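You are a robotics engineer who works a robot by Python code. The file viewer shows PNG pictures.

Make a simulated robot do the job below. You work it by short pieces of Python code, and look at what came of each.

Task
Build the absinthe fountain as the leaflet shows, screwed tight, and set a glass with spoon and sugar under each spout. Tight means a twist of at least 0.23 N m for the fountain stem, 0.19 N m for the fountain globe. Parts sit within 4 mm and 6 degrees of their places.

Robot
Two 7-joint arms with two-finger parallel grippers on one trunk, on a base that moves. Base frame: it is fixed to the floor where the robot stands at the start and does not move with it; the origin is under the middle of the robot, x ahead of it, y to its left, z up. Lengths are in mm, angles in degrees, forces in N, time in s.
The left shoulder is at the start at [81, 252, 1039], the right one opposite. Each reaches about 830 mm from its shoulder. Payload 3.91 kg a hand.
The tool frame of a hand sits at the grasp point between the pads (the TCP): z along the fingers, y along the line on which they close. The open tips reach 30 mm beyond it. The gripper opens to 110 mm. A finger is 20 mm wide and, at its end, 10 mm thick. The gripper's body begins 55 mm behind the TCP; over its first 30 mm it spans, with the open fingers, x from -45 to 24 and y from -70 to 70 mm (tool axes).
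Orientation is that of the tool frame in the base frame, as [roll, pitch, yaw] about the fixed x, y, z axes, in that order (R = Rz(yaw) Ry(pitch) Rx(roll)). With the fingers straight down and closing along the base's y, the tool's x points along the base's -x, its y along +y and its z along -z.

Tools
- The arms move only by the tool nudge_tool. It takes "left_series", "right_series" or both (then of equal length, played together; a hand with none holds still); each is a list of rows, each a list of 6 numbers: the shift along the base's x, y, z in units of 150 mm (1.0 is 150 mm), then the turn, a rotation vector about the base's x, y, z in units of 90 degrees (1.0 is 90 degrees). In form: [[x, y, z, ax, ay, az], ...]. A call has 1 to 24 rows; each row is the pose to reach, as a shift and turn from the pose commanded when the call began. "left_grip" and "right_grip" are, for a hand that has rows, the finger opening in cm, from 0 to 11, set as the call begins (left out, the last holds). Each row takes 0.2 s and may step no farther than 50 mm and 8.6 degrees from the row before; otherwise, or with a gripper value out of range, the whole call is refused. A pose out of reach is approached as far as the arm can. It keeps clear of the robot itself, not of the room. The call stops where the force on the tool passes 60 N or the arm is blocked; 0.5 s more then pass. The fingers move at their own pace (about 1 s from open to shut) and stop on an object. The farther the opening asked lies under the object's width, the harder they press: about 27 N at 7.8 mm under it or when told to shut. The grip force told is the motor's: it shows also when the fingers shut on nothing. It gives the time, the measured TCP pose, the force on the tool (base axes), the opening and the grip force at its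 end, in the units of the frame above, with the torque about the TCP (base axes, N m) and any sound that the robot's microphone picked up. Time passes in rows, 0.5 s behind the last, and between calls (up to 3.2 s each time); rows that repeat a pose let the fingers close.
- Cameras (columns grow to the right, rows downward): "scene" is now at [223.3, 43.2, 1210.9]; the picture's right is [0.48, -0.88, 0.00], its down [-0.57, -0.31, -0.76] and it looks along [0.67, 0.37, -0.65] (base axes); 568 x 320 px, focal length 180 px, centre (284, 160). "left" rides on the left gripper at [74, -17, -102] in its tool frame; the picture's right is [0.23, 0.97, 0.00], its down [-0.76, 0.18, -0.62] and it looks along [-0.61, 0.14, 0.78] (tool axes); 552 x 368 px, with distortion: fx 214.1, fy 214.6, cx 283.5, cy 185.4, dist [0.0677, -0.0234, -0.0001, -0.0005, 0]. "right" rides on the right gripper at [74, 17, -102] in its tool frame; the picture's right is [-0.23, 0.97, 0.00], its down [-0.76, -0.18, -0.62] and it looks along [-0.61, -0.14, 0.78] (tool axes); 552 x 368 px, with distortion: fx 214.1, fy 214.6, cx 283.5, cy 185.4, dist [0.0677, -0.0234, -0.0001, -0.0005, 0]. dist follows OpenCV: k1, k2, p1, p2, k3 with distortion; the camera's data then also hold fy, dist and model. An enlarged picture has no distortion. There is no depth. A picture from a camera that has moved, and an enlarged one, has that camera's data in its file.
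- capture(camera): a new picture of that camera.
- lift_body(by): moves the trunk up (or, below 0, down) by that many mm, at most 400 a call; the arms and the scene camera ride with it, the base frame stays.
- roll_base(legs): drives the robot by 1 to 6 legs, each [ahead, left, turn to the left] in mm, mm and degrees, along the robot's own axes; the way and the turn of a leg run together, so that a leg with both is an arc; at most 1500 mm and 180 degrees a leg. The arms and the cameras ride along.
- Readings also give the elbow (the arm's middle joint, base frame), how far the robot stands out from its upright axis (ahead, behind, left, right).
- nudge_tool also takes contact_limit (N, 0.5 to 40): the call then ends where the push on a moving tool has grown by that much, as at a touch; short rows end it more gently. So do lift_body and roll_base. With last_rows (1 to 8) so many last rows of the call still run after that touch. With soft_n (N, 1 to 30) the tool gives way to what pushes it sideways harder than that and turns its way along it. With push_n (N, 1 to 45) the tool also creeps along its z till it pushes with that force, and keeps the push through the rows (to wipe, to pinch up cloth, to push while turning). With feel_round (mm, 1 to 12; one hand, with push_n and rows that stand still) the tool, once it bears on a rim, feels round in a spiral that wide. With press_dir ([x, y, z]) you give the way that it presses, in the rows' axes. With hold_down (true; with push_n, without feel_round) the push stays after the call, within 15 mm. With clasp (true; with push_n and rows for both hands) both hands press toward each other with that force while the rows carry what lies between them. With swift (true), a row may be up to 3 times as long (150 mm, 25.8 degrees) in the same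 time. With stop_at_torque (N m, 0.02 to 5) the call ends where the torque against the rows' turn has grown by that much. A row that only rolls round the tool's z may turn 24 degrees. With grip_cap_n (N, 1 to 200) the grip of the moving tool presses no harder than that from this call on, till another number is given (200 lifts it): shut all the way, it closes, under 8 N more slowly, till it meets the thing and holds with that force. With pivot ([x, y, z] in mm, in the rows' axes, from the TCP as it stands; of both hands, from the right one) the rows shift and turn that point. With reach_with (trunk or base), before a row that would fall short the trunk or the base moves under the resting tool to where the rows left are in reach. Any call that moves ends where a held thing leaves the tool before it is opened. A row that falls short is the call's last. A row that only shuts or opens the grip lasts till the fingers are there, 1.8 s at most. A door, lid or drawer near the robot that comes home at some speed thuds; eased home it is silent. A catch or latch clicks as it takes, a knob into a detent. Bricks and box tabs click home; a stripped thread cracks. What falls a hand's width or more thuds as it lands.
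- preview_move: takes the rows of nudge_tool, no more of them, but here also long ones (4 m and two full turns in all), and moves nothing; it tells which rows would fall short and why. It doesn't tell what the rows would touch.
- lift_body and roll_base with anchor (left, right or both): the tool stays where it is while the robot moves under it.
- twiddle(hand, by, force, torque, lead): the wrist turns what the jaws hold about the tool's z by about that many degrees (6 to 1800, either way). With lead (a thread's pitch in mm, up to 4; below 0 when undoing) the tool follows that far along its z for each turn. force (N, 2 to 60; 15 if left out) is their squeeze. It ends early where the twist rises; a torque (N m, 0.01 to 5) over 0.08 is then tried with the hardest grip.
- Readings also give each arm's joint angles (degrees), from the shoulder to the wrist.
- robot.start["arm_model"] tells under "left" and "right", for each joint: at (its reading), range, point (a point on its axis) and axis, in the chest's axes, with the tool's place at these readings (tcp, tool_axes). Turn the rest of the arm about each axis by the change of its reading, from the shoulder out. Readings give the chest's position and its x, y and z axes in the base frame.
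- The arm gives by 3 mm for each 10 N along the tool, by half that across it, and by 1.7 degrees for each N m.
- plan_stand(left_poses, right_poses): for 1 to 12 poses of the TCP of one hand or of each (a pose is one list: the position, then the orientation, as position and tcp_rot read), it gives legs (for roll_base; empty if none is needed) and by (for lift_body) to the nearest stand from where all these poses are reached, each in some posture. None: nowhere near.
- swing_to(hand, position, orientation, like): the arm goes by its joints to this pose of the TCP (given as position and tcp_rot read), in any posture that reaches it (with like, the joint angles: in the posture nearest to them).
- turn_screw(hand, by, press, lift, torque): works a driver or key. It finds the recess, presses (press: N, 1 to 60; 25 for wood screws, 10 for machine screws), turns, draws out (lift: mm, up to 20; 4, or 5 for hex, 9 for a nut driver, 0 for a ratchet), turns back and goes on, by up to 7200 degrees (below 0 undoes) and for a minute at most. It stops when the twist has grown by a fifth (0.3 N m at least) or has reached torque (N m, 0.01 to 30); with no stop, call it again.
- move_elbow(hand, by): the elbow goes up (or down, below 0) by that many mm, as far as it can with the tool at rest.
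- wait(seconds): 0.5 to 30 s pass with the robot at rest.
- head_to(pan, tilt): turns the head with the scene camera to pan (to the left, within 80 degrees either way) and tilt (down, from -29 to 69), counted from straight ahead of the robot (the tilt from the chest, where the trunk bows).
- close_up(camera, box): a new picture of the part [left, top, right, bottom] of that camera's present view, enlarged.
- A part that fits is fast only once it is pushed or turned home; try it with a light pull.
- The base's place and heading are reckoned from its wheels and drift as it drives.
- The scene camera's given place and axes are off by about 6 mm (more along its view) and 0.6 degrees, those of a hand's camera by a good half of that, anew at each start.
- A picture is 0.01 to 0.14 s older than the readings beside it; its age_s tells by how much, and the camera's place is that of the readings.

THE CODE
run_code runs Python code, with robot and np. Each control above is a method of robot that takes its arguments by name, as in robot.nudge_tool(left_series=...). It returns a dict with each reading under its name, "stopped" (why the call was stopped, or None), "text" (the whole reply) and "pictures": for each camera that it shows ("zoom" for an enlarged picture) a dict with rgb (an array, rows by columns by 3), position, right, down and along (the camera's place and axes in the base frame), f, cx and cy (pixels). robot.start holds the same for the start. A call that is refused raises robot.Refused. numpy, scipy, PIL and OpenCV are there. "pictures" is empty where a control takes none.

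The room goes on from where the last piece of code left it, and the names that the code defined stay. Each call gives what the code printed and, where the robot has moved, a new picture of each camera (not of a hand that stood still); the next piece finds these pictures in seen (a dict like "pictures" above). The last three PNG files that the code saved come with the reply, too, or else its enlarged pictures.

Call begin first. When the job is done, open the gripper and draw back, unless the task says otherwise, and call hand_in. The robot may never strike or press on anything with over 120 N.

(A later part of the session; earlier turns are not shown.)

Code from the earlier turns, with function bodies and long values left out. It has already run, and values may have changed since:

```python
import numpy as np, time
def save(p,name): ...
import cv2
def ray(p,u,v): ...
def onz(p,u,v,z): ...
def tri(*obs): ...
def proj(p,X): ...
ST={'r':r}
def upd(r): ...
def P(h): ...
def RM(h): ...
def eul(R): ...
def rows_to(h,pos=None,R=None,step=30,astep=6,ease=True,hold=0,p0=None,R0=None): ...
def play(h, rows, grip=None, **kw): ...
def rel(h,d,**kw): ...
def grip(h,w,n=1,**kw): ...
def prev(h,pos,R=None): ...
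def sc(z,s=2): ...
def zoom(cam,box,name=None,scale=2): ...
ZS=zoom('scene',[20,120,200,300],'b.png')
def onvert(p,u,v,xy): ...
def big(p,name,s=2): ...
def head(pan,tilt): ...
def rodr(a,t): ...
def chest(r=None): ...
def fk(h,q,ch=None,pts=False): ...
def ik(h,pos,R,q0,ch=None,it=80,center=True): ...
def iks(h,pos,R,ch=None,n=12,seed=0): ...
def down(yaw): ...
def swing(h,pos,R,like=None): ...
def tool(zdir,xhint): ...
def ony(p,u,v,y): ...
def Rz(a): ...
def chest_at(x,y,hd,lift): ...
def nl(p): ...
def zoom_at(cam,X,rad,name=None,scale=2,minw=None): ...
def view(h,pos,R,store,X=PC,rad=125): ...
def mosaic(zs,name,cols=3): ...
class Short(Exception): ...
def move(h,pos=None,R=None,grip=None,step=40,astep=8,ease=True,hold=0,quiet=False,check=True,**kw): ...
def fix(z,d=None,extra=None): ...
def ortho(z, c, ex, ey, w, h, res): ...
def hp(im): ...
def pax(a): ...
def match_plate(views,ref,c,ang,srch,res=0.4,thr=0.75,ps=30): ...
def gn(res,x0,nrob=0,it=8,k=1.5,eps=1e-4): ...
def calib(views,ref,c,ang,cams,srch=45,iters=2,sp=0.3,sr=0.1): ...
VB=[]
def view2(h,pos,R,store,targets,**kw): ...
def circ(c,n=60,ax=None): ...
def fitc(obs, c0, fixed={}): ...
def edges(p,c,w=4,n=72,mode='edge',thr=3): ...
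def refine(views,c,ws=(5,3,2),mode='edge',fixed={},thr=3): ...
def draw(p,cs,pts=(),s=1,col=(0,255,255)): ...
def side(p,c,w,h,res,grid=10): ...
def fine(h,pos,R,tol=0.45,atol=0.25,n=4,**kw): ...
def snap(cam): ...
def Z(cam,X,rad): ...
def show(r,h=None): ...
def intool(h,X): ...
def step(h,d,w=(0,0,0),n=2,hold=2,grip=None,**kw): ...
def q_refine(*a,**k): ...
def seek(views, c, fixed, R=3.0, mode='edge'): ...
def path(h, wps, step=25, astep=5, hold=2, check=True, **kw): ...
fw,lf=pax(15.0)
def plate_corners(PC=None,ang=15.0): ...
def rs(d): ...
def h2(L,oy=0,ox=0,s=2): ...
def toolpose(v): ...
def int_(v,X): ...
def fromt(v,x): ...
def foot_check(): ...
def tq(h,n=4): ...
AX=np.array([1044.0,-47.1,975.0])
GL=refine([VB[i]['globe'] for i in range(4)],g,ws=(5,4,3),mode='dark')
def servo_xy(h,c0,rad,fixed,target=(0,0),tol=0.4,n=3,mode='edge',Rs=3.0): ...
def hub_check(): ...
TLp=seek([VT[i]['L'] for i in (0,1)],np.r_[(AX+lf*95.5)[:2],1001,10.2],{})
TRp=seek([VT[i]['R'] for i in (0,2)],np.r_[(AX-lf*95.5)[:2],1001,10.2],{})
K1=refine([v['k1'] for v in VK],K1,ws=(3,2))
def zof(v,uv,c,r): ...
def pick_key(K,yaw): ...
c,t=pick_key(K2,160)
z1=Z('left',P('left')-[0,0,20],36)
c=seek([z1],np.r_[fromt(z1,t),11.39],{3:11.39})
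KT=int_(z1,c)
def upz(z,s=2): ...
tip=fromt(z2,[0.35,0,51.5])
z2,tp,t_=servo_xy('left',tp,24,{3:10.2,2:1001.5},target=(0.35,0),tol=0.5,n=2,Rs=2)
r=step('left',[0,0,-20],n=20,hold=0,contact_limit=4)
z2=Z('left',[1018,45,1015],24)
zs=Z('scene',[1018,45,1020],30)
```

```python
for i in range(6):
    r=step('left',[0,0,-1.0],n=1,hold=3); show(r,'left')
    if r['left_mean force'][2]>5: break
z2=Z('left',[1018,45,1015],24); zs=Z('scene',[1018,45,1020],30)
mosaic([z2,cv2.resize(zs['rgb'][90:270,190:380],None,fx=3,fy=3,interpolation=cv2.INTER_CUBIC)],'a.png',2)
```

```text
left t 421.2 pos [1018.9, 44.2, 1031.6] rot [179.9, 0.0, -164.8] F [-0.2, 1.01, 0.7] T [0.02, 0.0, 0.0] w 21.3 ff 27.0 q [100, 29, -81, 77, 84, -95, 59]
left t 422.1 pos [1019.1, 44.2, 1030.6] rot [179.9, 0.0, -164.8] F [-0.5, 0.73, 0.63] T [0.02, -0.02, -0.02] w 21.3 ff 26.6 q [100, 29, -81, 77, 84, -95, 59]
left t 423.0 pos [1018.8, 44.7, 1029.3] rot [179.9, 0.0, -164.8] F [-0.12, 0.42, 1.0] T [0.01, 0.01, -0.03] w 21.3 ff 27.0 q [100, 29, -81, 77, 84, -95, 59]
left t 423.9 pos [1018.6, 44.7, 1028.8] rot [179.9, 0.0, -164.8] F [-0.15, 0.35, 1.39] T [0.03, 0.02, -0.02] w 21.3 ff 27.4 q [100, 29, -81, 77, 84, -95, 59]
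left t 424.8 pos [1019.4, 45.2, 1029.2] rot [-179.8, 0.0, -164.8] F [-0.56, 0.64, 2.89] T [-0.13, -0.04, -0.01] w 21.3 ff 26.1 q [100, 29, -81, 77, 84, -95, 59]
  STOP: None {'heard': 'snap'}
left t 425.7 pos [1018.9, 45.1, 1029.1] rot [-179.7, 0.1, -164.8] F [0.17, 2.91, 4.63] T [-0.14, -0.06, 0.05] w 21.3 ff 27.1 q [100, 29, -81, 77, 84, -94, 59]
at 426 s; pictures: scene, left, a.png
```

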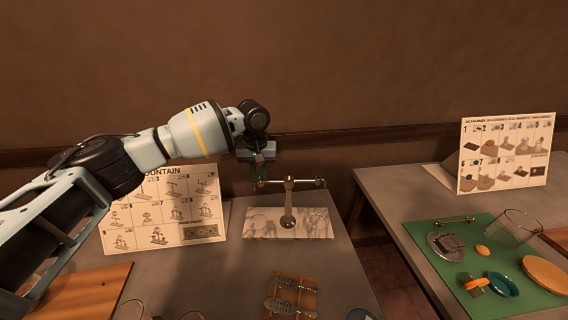

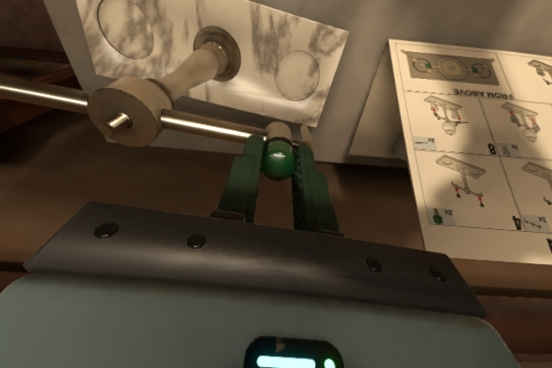

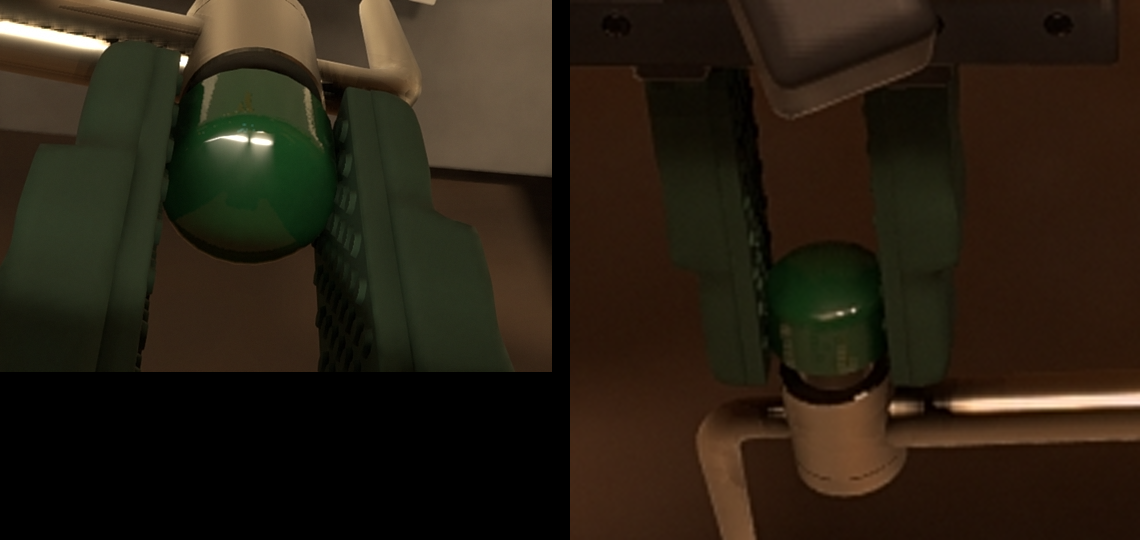

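```python
ims=[]
for i in range(5):
    r=step('left',[0,0,2.0],n=2,hold=3); show(r,'left')
    zs=Z('scene',[1044,-47,1000],100); ims.append(zs['rgb'][80:260,100:470])
mosaic(ims,'a.png',3)
z2=Z('left',[1018,45,1015],24)
mosaic([z2],'b.png',1)
```

```text
left t 426.8 pos [1019.2, 45.1, 1029.3] rot [-180.0, 0.0, -164.7] F [-0.64, 2.5, 3.17] T [-0.08, 0.01, 0.02] w 21.3 ff 27.1 q [100, 29, -81, 77, 84, -95, 59]
left t 427.9 pos [1020.5, 44.3, 1031.7] rot [180.0, -0.1, -164.8] F [-0.27, 3.68, 3.08] T [-0.05, -0.02, -0.02] w 21.3 ff 26.4 q [100, 29, -81, 77, 84, -95, 59]
left t 429.1 pos [1018.6, 44.7, 1032.3] rot [179.7, 0.1, -164.8] F [-0.63, 1.97, 0.94] T [0.13, 0.03, 0.0] w 21.3 ff 27.5 q [100, 29, -81, 77, 84, -95, 59]
left t 430.1 pos [1018.6, 44.7, 1032.7] rot [179.5, -0.1, -164.8] F [0.0, -0.25, -2.28] T [0.19, 0.06, -0.02] w 21.3 ff 26.9 q [101, 29, -81, 77, 84, -96, 59]
left t 431.2 pos [1020.9, 44.0, 1035.8] rot [179.4, 0.0, -164.7] F [-0.22, -0.01, -3.11] T [0.26, 0.05, 0.01] w 21.3 ff 27.1 q [101, 29, -81, 77, 84, -96, 59]
at 431 s; pictures: scene, left, a.png, b.png
```

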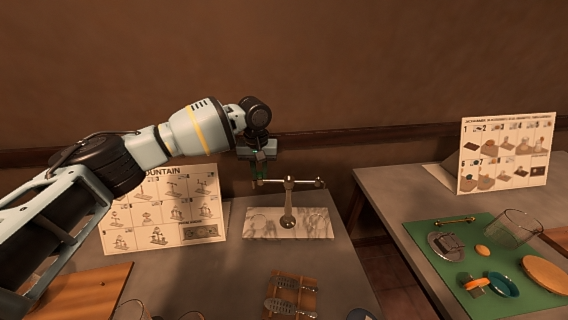

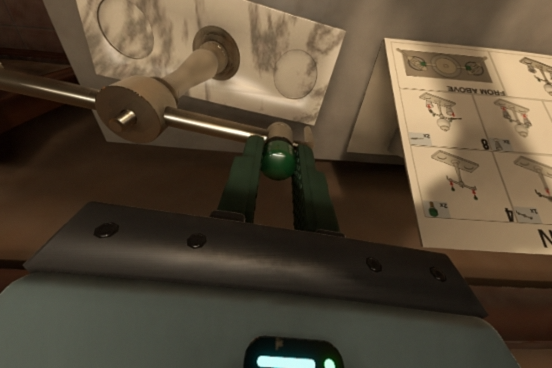

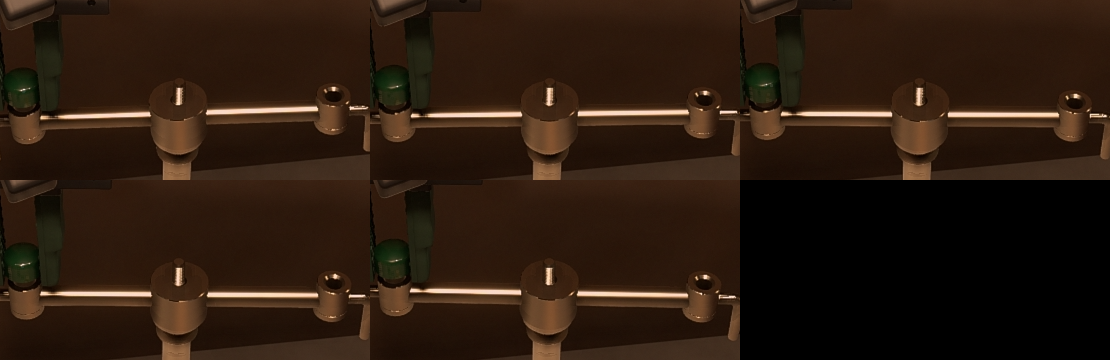

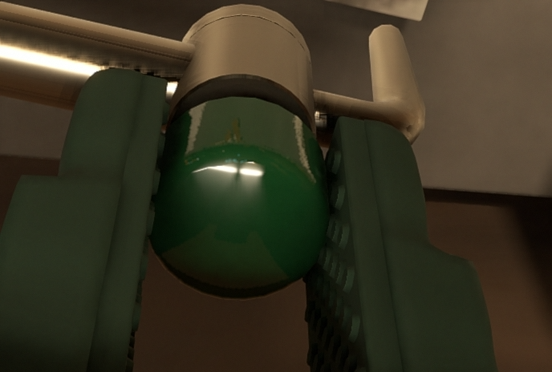

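```python
show(step('left',[0,0,-4],n=3,hold=3),'left')
grip('left',46,n=2)
move('left',P('left')+[0,0,60],down(195),step=20,hold=2)
zs=Z('scene',[1044,-47,1000],100); save(zs,'b.png')
path('left',[([930,50,1100],down(190)),([780,190,1060],down(180)),([620,400,1000],down(160))],step=35,astep=7)
path('left',[([520,400,920],down(160)),([490,360,880],down(160))],step=30)
c,t=pick_key(K1,160)
```

```text
left t 432.5 pos [1020.5, 44.7, 1032.7] rot [-179.7, -0.1, -164.9] F [-0.63, 2.22, 2.28] T [-0.12, -0.04, -0.04] w 21.3 ff 27.3 q [100, 29, -81, 77, 84, -95, 59]
left t 433.5 pos [1020.4, 44.0, 1030.6] rot [-179.7, -0.1, -164.9] F [-0.04, 0.49, 0.96] T [0.03, -0.02, 0.02] w 46.3 ff 0.2 q [100, 29, -81, 77, 84, -95, 59]
left t 435.1 pos [1018.9, 43.9, 1090.7] rot [179.7, 0.1, -164.8] F [0.12, 0.09, -0.03] T [0.02, 0.0, -0.01] w 46.3 ff 0.1 q [106, 28, -79, 76, 87, -100, 59]
left t 439.7 pos [620.2, 399.1, 1001.7] rot [-179.8, 0.2, 159.6] F [0.06, 0.02, -0.15] T [-0.01, 0.0, 0.0] w 46.3 ff 0.0 q [93, 122, -89, 125, 90, -77, -20]
left t 442.1 pos [490.3, 359.4, 881.1] rot [179.7, 0.1, 160.2] F [0.23, -0.18, 0.27] T [0.04, -0.01, -0.03] w 46.3 ff 0.0 q [89, 135, -120, 132, 68, -52, -21]
left t 443.0 pos [487.2, 345.4, 859.5] rot [179.9, -0.5, 160.2] F [-0.25, 0.0, -0.44] T [0.02, 0.03, 0.01] w 46.3 ff 0.0 q [91, 132, -126, 132, 62, -50, -16]
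circle [488.22 345.04 793.55  11.39] in tool [-1.11 -1.07 65.84]
circle [488.56 345.67 793.55  11.39] in tool [-0.28 -0.31 66.16]
left t 446.9 pos [487.0, 344.2, 805.1] rot [179.9, -0.5, 160.2] F [0.25, 0.25, 0.08] T [0.0, 0.02, 0.0] w 46.3 ff 0.2 q [97, 126, -138, 126, 55, -45, -10]
circle [488.2  345.38 793.55  11.39] in tool [ 0.14  0.23 12.86]
at 447 s; pictures: scene, left, b.png, a.png
```

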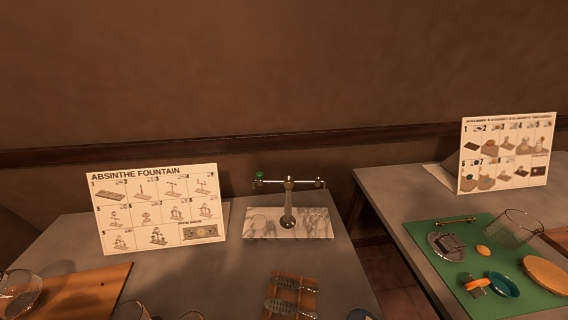

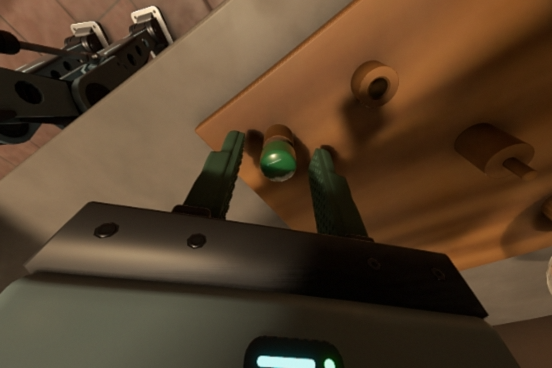

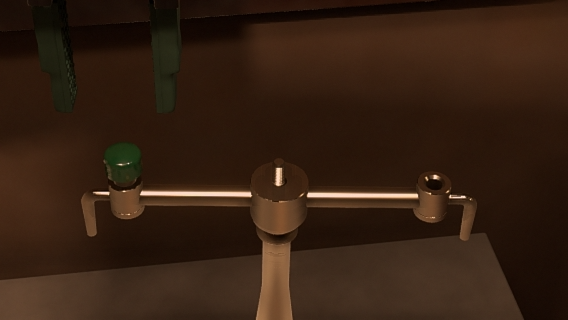

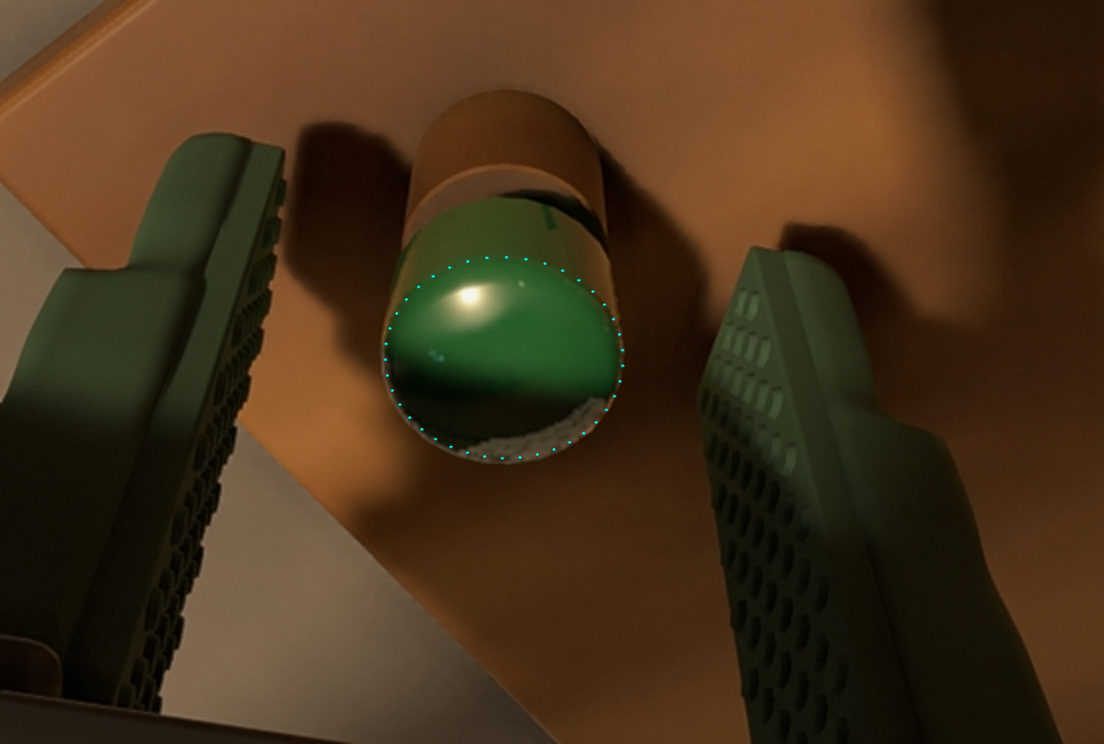

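```python
grip('left',30); grip('left',0,n=2)
show(step('left',[0,0,8],n=4,hold=3),'left')
show(step('left',[0,0,30],n=6,hold=3),'left')
z1=Z('left',P('left')-[0,0,20],36); c1=seek([z1],np.r_[fromt(z1,t-[0,0,1]),11.39],{3:11.39}); KT=int_(z1,c1); print(KT)
path('left',[([510,390,950],down(160)),([620,400,1030],down(170)),([780,190,1080],down(190))],step=30,astep=7)
path('left',[([930,-20,1110],down(195)),([1030,-137,1105],down(195)),([1068,-138,1090],down(195))],step=30,astep=7)
move('left',[1068,-138,1072],down(195),step=10,hold=3)
z2,tp,t_=servo_xy('left',TRp,24,{3:10.2,2:1001.5},target=(KT[0],0),tol=0.5,n=3,Rs=4)
tip=fromt(z2,[KT[0],0,KT[2]+37])
mosaic([draw(z1,[c1],s=1.5),draw(z2,[tp,np.r_[tip,4.5]],s=1.5)],'a.png',2)
```

```text
left t 447.5 pos [487.0, 344.3, 805.1] rot [-180.0, -0.4, 159.7] F [-0.19, -0.26, 0.08] T [0.0, 0.0, -0.04] w 30.6 ff 0.1 q [97, 126, -138, 126, 55, -45, -11]
left t 448.3 pos [486.9, 344.3, 805.0] rot [-180.0, -0.4, 159.7] F [0.06, 0.06, -0.13] T [0.0, -0.02, 0.03] w 21.1 ff 27.0 q [97, 126, -138, 126, 55, -45, -11]
left t 449.8 pos [487.8, 346.4, 814.6] rot [-179.9, -0.4, 159.6] F [-0.3, -1.89, -0.09] T [-0.11, -0.06, -0.02] w 21.1 ff 26.6 q [96, 127, -136, 127, 56, -46, -12]
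left t 451.7 pos [487.6, 344.9, 844.3] rot [-179.9, -0.4, 159.7] F [-0.01, -0.31, 0.12] T [0.01, 0.0, -0.03] w 21.1 ff 27.6 q [92, 130, -129, 130, 60, -48, -14]
[ 0.79 -0.04 11.19]
left t 456.6 pos [781.3, 189.1, 1080.4] rot [-179.9, 0.3, -169.8] F [-0.13, 0.07, -0.03] T [-0.02, -0.01, 0.01] w 21.1 ff 26.6 q [90, 76, -62, 131, 95, -102, 61]
left t 461.0 pos [1065.5, -136.1, 1088.8] rot [180.0, 0.0, -165.2] F [0.07, 0.18, -0.58] T [0.0, 0.02, 0.06] w 21.1 ff 27.5 q [109, -6, -81, 37, 85, -97, 55]
left t 462.3 pos [1067.4, -138.8, 1072.0] rot [-179.9, -0.1, -164.8] F [0.35, 0.41, -0.25] T [0.03, 0.02, 0.03] w 21.1 ff 27.8 q [107, -7, -81, 35, 84, -96, 54]
circle [1066.51 -138.45 1001.5    10.2 ] in tool [ 2.51 -1.01 70.71]
circle [1065.46 -138.89 1001.5    10.2 ] in tool [ 0.74  1.38 70.92]
circle [1066.96 -138.47 1001.5    10.2 ] in tool [ 0.8  -0.69 71.27]
circle [1065.9  -139.47 1001.5    10.2 ] in tool [ 0.75  0.39 71.33]
at 466 s; pictures: scene, left, a.png
```

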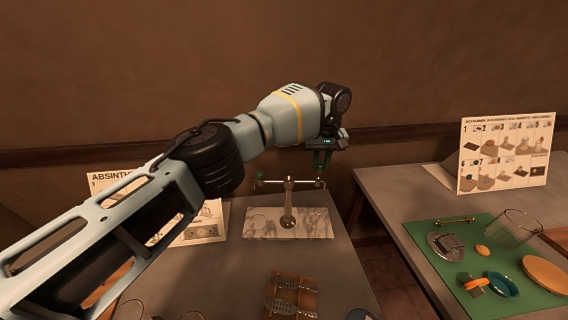

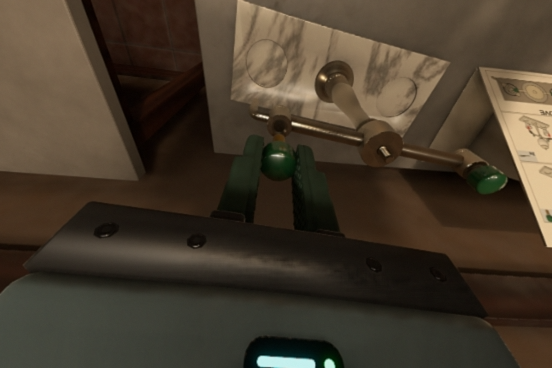

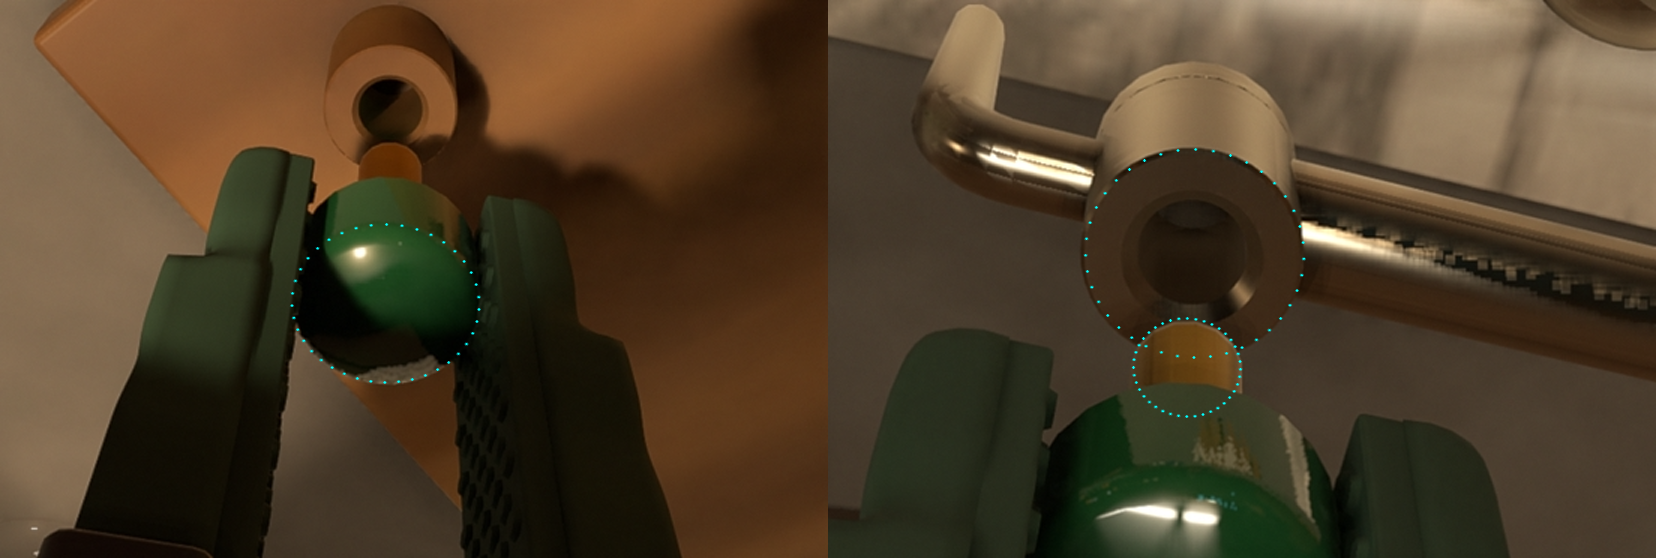

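```python
r=step('left',[0,0,-(t_[2]-50.5)],n=6,hold=2,contact_limit=4); show(r,'left')
r=step('left',[0,0,-20],n=20,hold=2,contact_limit=4); show(r,'left')
if not r['stopped'] or P('left')[2]<1036:
  for i in range(8):
    r=step('left',[0,0,-1.0],n=1,hold=3); show(r,'left')
    if r['left_mean force'][2]>6 or 'heard' in r: break
z2=Z('left',[1067,-138,1015],24); zs=Z('scene',[1044,-47,1000],100)
mosaic([z2,zs],'a.png',2)
```

```text
left t 467.4 pos [1068.6, -140.1, 1052.1] rot [-179.9, -0.1, -164.7] F [0.22, 0.11, -0.35] T [0.01, 0.01, 0.01] w 21.1 ff 27.3 q [105, -7, -81, 36, 83, -94, 55]
left t 472.2 pos [1067.4, -140.1, 1030.4] rot [-180.0, -0.1, -164.8] F [0.05, 0.3, -0.21] T [0.01, 0.01, 0.0] w 21.1 ff 27.2 q [104, -6, -85, 36, 84, -92, 55]
left t 473.1 pos [1067.6, -140.6, 1031.3] rot [-180.0, -0.1, -164.8] F [0.02, 0.48, 0.96] T [0.02, 0.02, -0.01] w 21.1 ff 27.2 q [104, -7, -85, 36, 84, -92, 55]
left t 474.0 pos [1067.9, -140.4, 1030.9] rot [-180.0, -0.1, -164.8] F [0.25, -0.21, 1.72] T [0.02, 0.02, 0.01] w 21.1 ff 26.9 q [104, -7, -85, 36, 84, -92, 55]
left t 474.9 pos [1066.7, -138.8, 1030.5] rot [179.7, 0.1, -164.6] F [0.66, -0.06, 4.63] T [0.15, 0.06, -0.02] w 21.1 ff 26.7 q [104, -7, -85, 36, 84, -92, 55]
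  STOP: None {'heard': 'snap'}
at 475 s; pictures: scene, left, a.png
```

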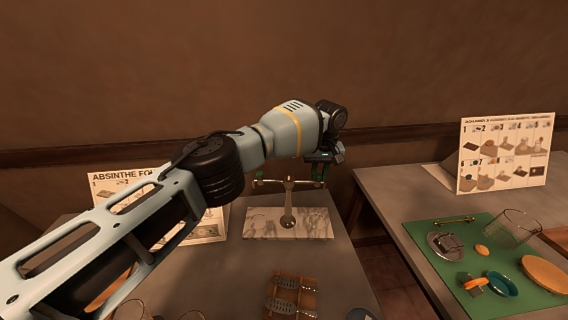

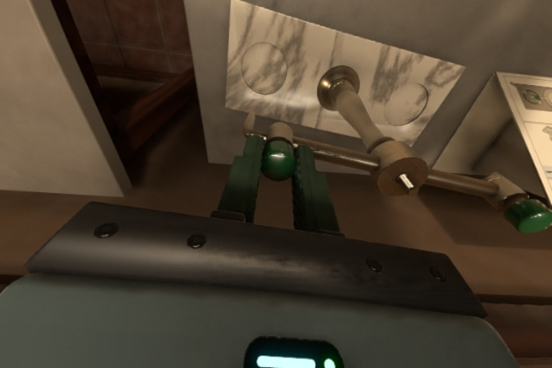

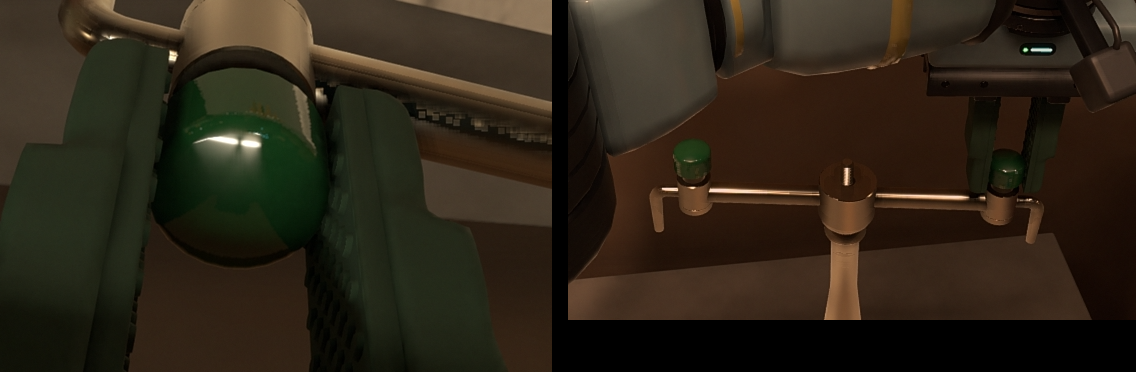

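```python
for i in range(4):
    r=step('left',[0,0,2.0],n=2,hold=3); show(r,'left')
    if r['left_mean force'][2]<-1.8: break
show(step('left',[0,0,-2.5],n=2,hold=3),'left')
grip('left',46,n=2)
move('left',P('left')+[0,0,62],down(195),step=20,hold=2)
def bar_angle(pose=([1015,-55,1120],down(195))):
    if pose: move('left',*pose,quiet=True,hold=3)
    za=Z('left',AX+[0,0,20],125); 
    a=seek([za],np.r_[(AX+lf*95)[:2],1021.5,11.39],{2:1021.5,3:11.39},R=7); b=seek([za],np.r_[(AX-lf*95)[:2],1021.5,11.39],{2:1021.5,3:11.39},R=7)
    print(a,b,'angle',np.degrees(np.arctan2(*(a-b)[1::-1])),np.linalg.norm(a[:2]-b[:2]))
    return draw(za,[a,b],plate_corners(),s=2)
im=bar_angle(); zs=Z('scene',[1044,-47,1000],100)
mosaic([im,zs],'a.png',1)
```

```text
left t 476.0 pos [1067.5, -140.5, 1031.3] rot [-180.0, -0.1, -164.7] F [-0.28, 0.51, 0.61] T [0.0, 0.04, 0.01] w 21.1 ff 26.8 q [104, -6, -84, 36, 84, -92, 55]
left t 477.1 pos [1068.7, -138.7, 1033.1] rot [-179.8, 0.0, -164.6] F [-0.72, 1.75, -2.21] T [-0.17, 0.01, 0.03] w 21.1 ff 27.0 q [104, -6, -84, 37, 84, -92, 55]
left t 478.2 pos [1067.7, -139.5, 1030.7] rot [179.9, -0.1, -164.8] F [0.44, 0.34, 2.39] T [0.06, 0.03, -0.04] w 21.1 ff 27.0 q [104, -7, -84, 36, 84, -92, 55]
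left t 479.0 pos [1067.4, -139.8, 1029.6] rot [179.9, -0.1, -164.8] F [0.33, 0.15, 1.04] T [-0.02, 0.03, 0.0] w 46.3 ff 0.0 q [104, -7, -84, 36, 84, -92, 55]
left t 480.6 pos [1068.9, -140.7, 1093.0] rot [179.9, -0.2, -164.8] F [-0.08, 0.47, 0.37] T [0.0, -0.01, 0.0] w 46.3 ff 0.0 q [109, -8, -81, 33, 85, -97, 53]
[1020.19   44.52 1021.5    11.39] [1066.14 -138.85 1021.5    11.39] angle 104.06778660783228 189.03876966660397
at 482 s; pictures: scene, left, a.png
```

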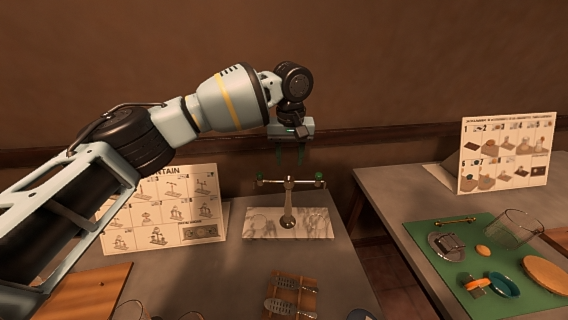

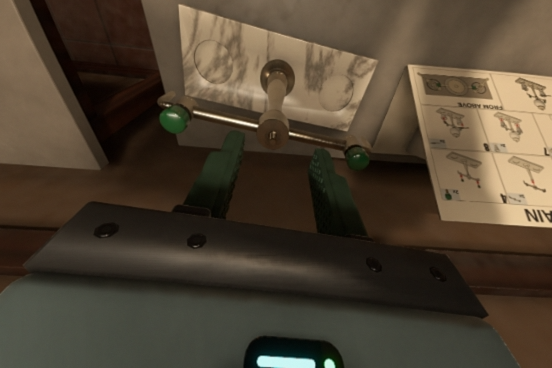

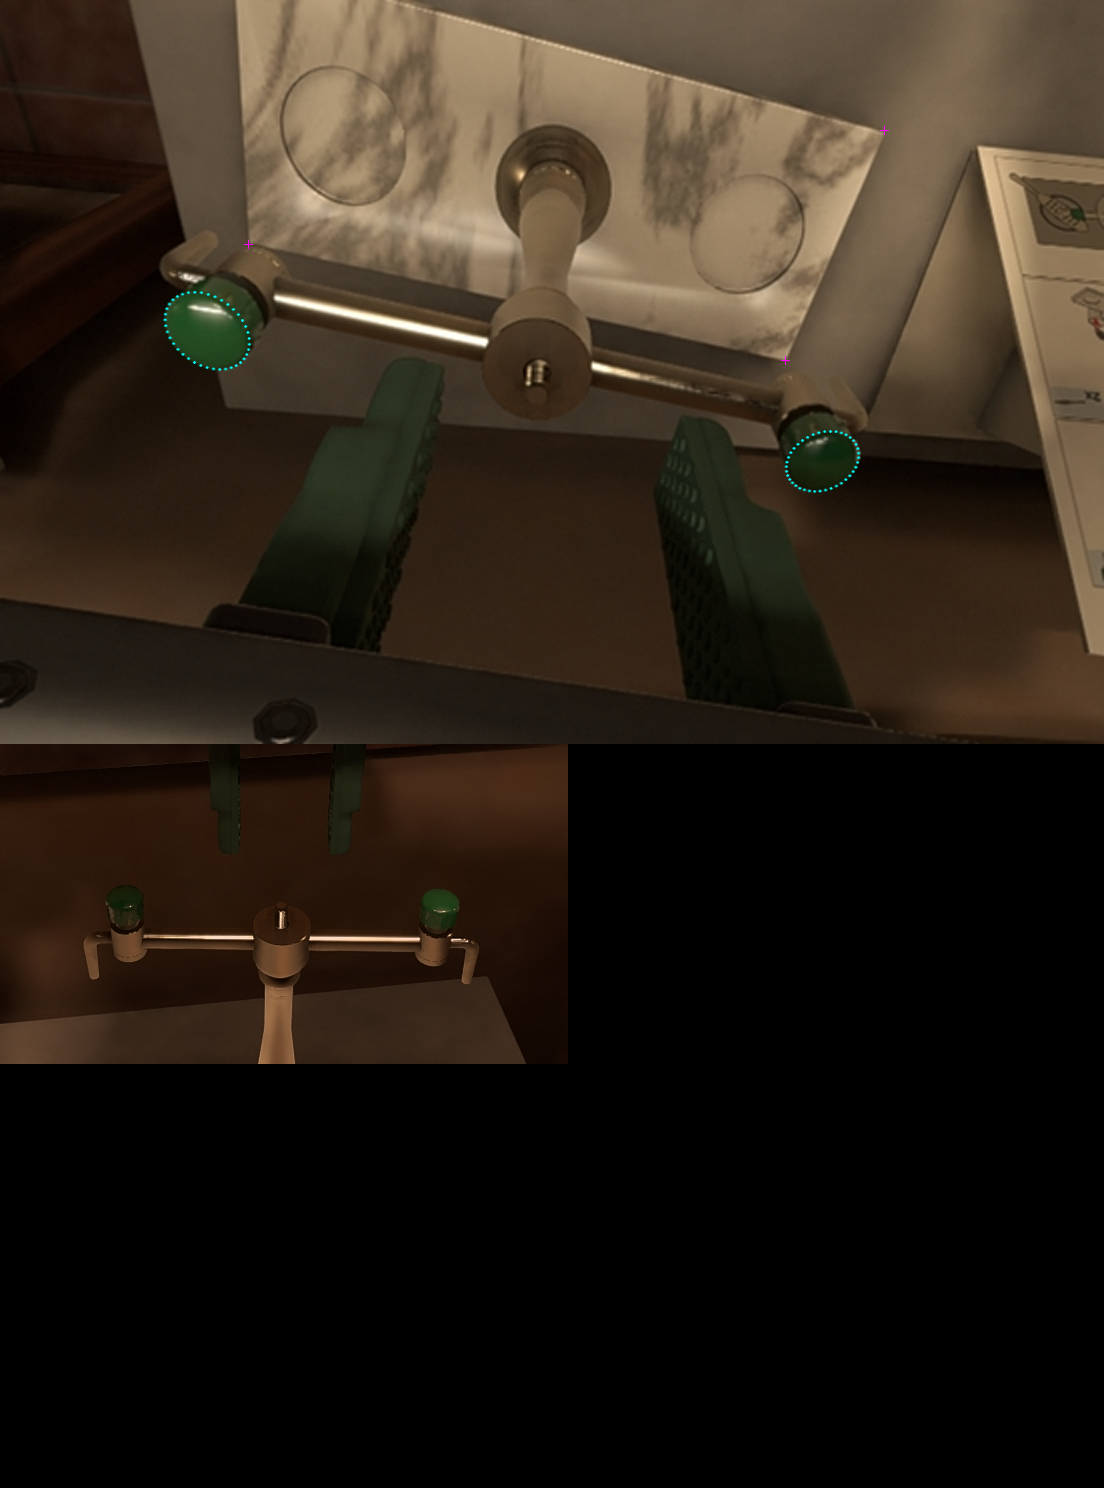

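```python
print(ST['r']['left_joint angles'],ST['r']['chest position'],ST['r']['trunk travel left (down, up)'])
for zz in (1170,1200,1240):
    for q0_ in ([130,14,-92,60,95,-100,60],):
        q,e,m=ik('left',np.array([1044,-47,zz*1.]),down(195),q0_); print(zz,q.round(),round(e,1),round(m),fk('left',q,pts=True)[2][3])
for p in ([583,597,923],[583,597,1100],[700,350,1100],[800,180,1180],[900,20,1220]):
    q,e,m=ik('left',np.array(p,float),down(170),[110,90,-85,110,100,-95,20]); print(p,q.round(),round(e,1),round(m))
head(72,42)
zg=Z('scene',[583,597,830],110)
mosaic([draw(zg,[GL],s=2),side(zg,[582.8,596.8,830],160,200,0.32)],'a.png',2)
```

```text
[109.6, 16.3, -79.7, 71.7, 89.4, -101.5, 67.1] [478.3, -170.1, 1227.5] [-476.0, 38.0]
1170 [122.  11. -93.  57. 103. -98.  58.] 0.0 17 [ 801.36  137.08 1309.4 ]
1200 [ 125.   10.  -93.   53.  105. -101.   56.] 0.0 14 [ 798.02  127.98 1325.26]
1240 [ 128.    7.  -93.   47.  106. -105.   53.] 0.0 10 [ 792.95  111.18 1344.74]
[583, 597, 923] [ 74. 109. -94.  78. 110. -59. -50.] 0.0 38
[583, 597, 1100] [ 69. 119. -66.  80. 109. -84. -49.] 0.0 28
[700, 350, 1100] [ 56. 117. -42. 125. 108. -79.   2.] 0.0 19
[800, 180, 1180] [ 129.   70.  -88.  122.  110. -106.   42.] 0.0 9
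[900, 20, 1220] [133.  36. -93.  99. 113. -99.  51.] 0.0 16
at 484 s; pictures: scene
```

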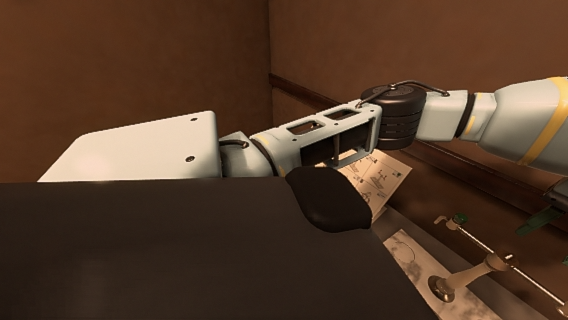

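```python
head(12,30)
ZS['cam']='scene'; ZSf=fix(ZS)
g0,e=fitc([(ZSf,[(330,160),(354,172),(340,190),(290,215),(240,226),(290,166)])],[575,590,904.3,38.3],{2:904.3,3:38.3}); print(g0,e)
g0=refine([ZSf],g0,ws=(4,3),mode='dark',fixed={2:904.3,3:38.3})
mosaic([draw(ZSf,[g0])[100:400,150:500],side(ZSf,np.r_[g0[:2],830],160,200,0.25),side(VB[1]['globe'],[582.8,596.8,830],160,200,0.25)],'a.png',3)
```

```text
[582.12 590.37 904.3   38.3 ] 0.18760970986623937
circle [583.72 593.48 904.3   38.3 ] err 0.213 [43]
at 485 s; pictures: scene, a.png
```

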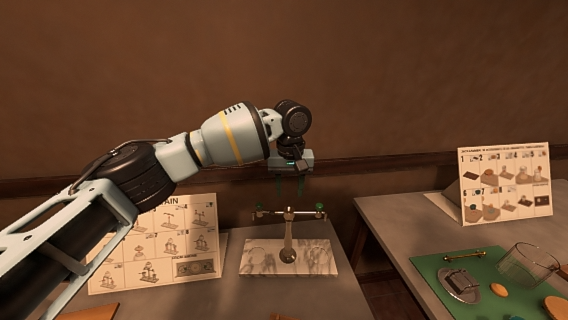

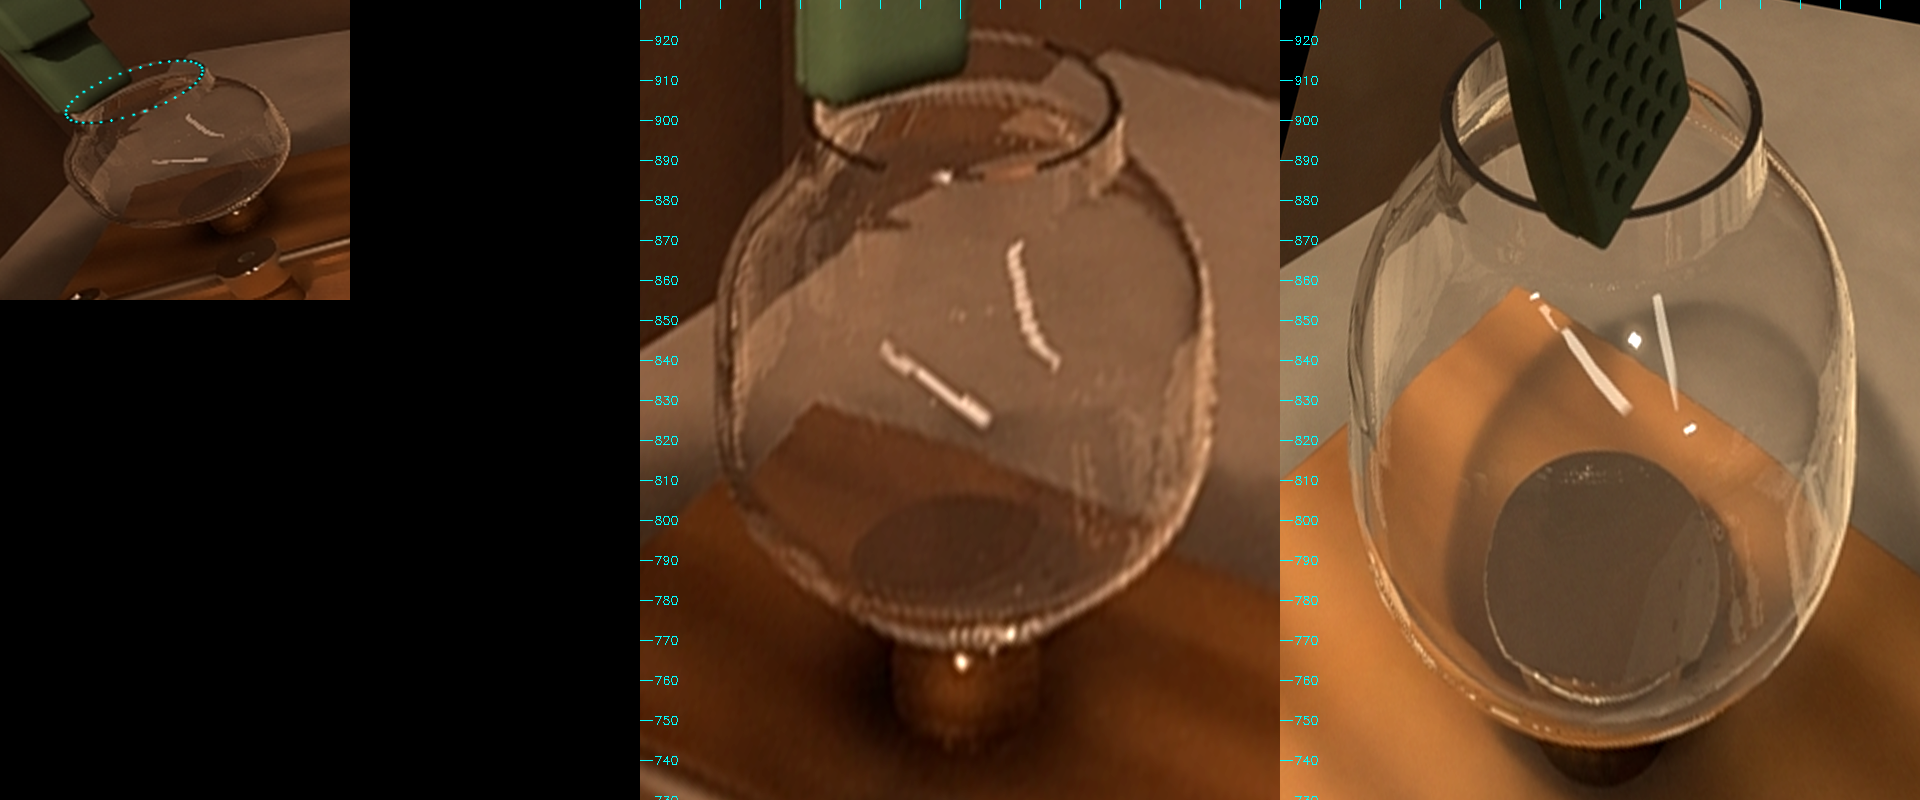

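```python
path('left',[([920,30,1110],down(190)),([780,190,1070],down(180)),([640,420,1030],down(170))],step=35,astep=7)
move('left',[583,597,1000],down(165),grip=102,hold=3,step=25)
z1,c,t=servo_xy('left',GL,60,{3:38.3,2:904.3},tol=0.8,n=1,mode='dark')
show(step('left',[0,0,-(t[2]-40)],n=6,hold=3,contact_limit=5),'left')
z1,c,t=servo_xy('left',c,70,{3:38.3},tol=0.6,n=1,mode='dark')
mosaic([draw(z1,[c],s=2)],'a.png',1)
```

```text
left t 490.2 pos [641.8, 419.4, 1028.1] rot [180.0, -0.2, 170.2] F [-0.13, 0.19, -0.09] T [0.01, -0.03, 0.0] w 46.3 ff 0.2 q [95, 118, -84, 120, 93, -84, -11]
left t 493.3 pos [583.3, 596.9, 1000.4] rot [-179.8, 0.0, 165.1] F [-0.09, -0.26, 0.14] T [-0.02, 0.02, 0.01] w 102.1 ff 0.1 q [96, 114, -92, 81, 96, -80, -52]
circle [582.88 596.43 904.3   38.3 ] in tool [-0.59 -0.09 97.86]
left t 496.4 pos [582.9, 597.4, 943.4] rot [-179.8, 0.0, 165.1] F [-0.18, 0.06, 0.0] T [0.01, 0.0, 0.02] w 102.1 ff 0.1 q [97, 112, -102, 79, 98, -71, -52]
circle [581.61 597.62 905.33  38.3 ] in tool [ 0.35 -0.54 38.52]
circle [583.2  597.49 906.13  38.3 ] in tool [-0.93 -0.01 38.82]
at 498 s; pictures: scene, left, a.png
```

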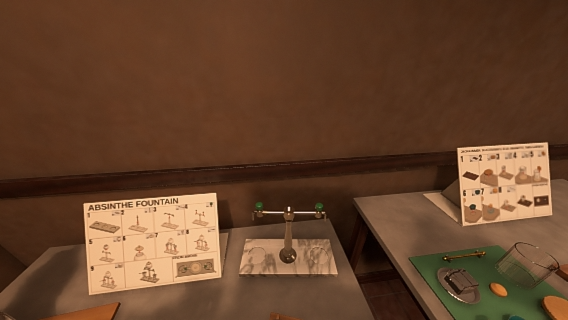

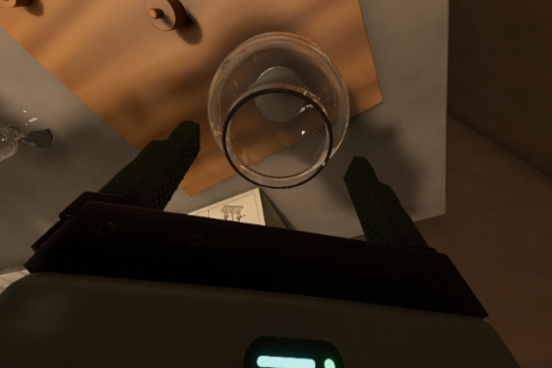

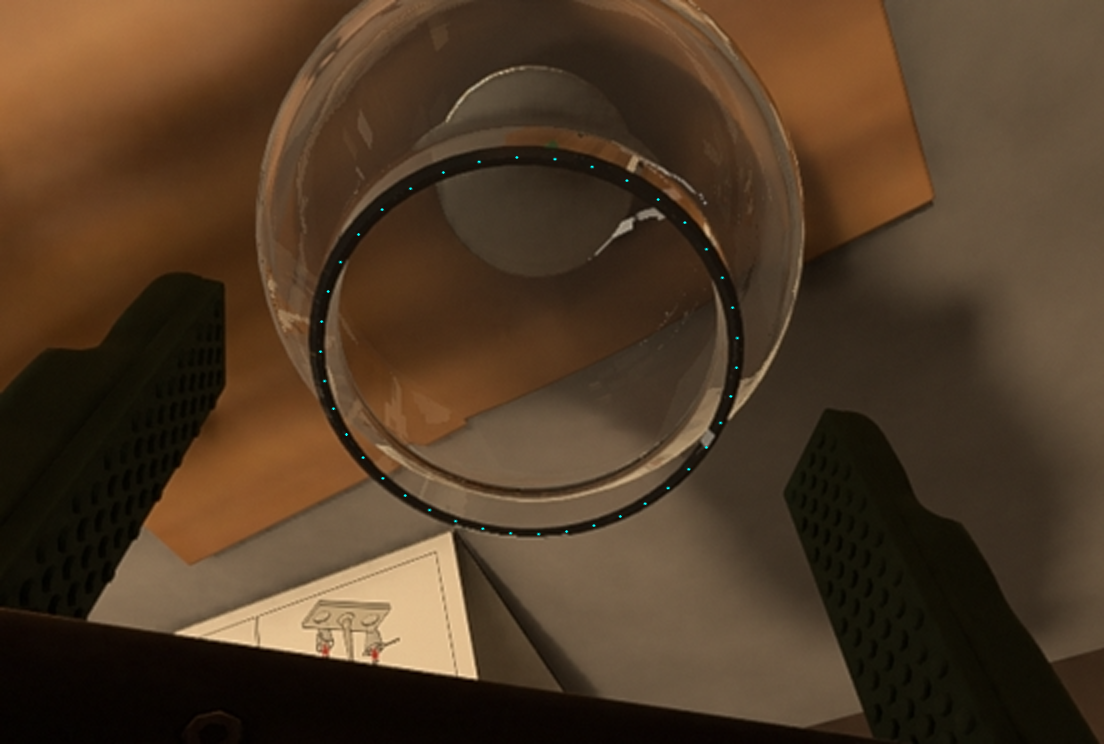

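```python
show(step('left',[0.6,-0.2,-21.5],n=8,hold=3,contact_limit=4),'left')
z1,c,t=servo_xy('left',np.r_[c[:2],904.3,38.6],75,{3:38.6},tol=0.45,n=2,mode='dark')
mosaic([draw(z1,[c],s=2)],'a.png',1)
```

```text
left t 499.9 pos [581.2, 596.1, 922.8] rot [-179.8, 0.0, 165.1] F [-0.23, -0.43, 0.04] T [0.01, 0.02, -0.01] w 102.1 ff 0.0 q [97, 110, -106, 78, 99, -67, -53]
circle [582.67 597.99 904.33  38.6 ] in tool [ 0.01  0.94 18.83]
circle [582.19 598.24 905.08  38.6 ] in tool [-0.49 -0.86 18.96]
circle [581.62 597.53 904.33  38.6 ] in tool [ 0.07 -0.05 17.76]
at 502 s; pictures: scene, left, a.png
```

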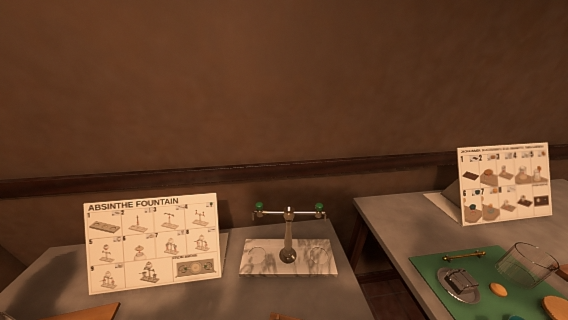

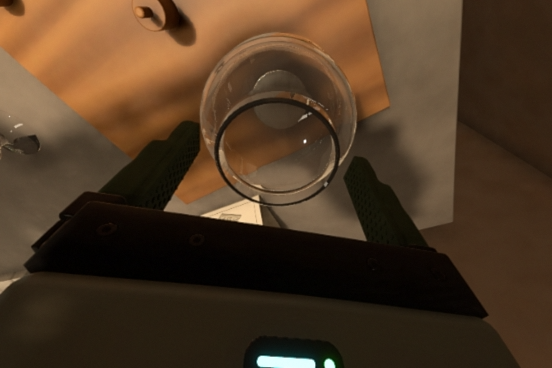

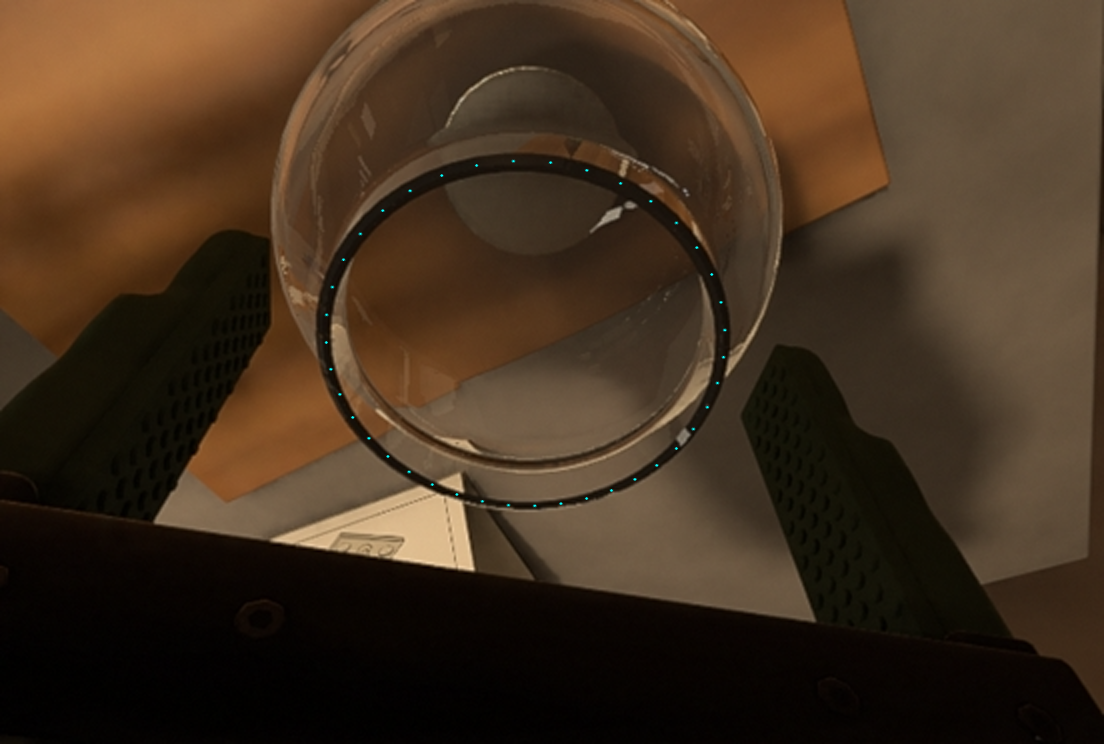

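```python
zb0=Z('left',[582,597.5,790],40)
grip('left',87,n=2); grip('left',0,n=3,grip_cap_n=20)
show(step('left',[0,0,8],n=5,hold=3),'left')
show(step('left',[0,0,32],n=8,hold=3),'left')
zb1=Z('left',[582,597.5,830],40)
z1=Z('left',P('left')-[0,0,18],75); c1=seek([z1],np.r_[fromt(z1,t),38.6],{3:38.6},mode='dark'); GT=int_(z1,c1); print(GT)
d0=seek([zb0],[582,597.5,788,29],{},R=4); print(d0,int_(zb0,d0))
d1=seek([zb1],np.r_[fromt(zb1,int_(zb0,d0)),d0[3]],{3:d0[3],2:fromt(zb1,int_(zb0,d0))[2]},R=4); print(d1,int_(zb1,d1))
mosaic([draw(zb0,[d0]),draw(zb1,[d1]),draw(z1,[c1])],'a.png',3)
```

```text
left t 502.9 pos [582.2, 595.6, 921.3] rot [-179.8, 0.0, 165.1] F [0.46, -0.06, 0.14] T [0.06, 0.0, -0.02] w 86.9 ff 0.1 q [97, 110, -106, 78, 99, -67, -53]
left t 504.1 pos [582.1, 595.4, 921.3] rot [-179.8, 0.0, 165.1] F [0.0, -0.21, 0.04] T [0.03, 0.0, 0.0] w 80.8 ff 15.9 q [97, 110, -106, 78, 99, -67, -53]
left t 505.8 pos [582.5, 597.5, 929.9] rot [-179.7, 0.0, 165.1] F [-0.15, -0.25, -4.35] T [-0.01, 0.03, 0.0] w 80.8 ff 16.1 q [97, 111, -104, 78, 99, -68, -53]
left t 508.2 pos [581.6, 596.5, 961.4] rot [-179.8, 0.0, 165.2] F [-0.12, 0.06, -4.58] T [0.0, 0.03, -0.01] w 80.8 ff 16.1 q [96, 113, -98, 80, 97, -74, -52]
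[-0.14  0.3  17.84]
[ 507.14  604.05 1023.05    0.  ] [  73.65  -13.18 -100.96]
[ 507.64  603.55 1062.95    0.  ] [  73.65  -13.18 -100.96]
at 508 s; pictures: scene, left, a.png
```

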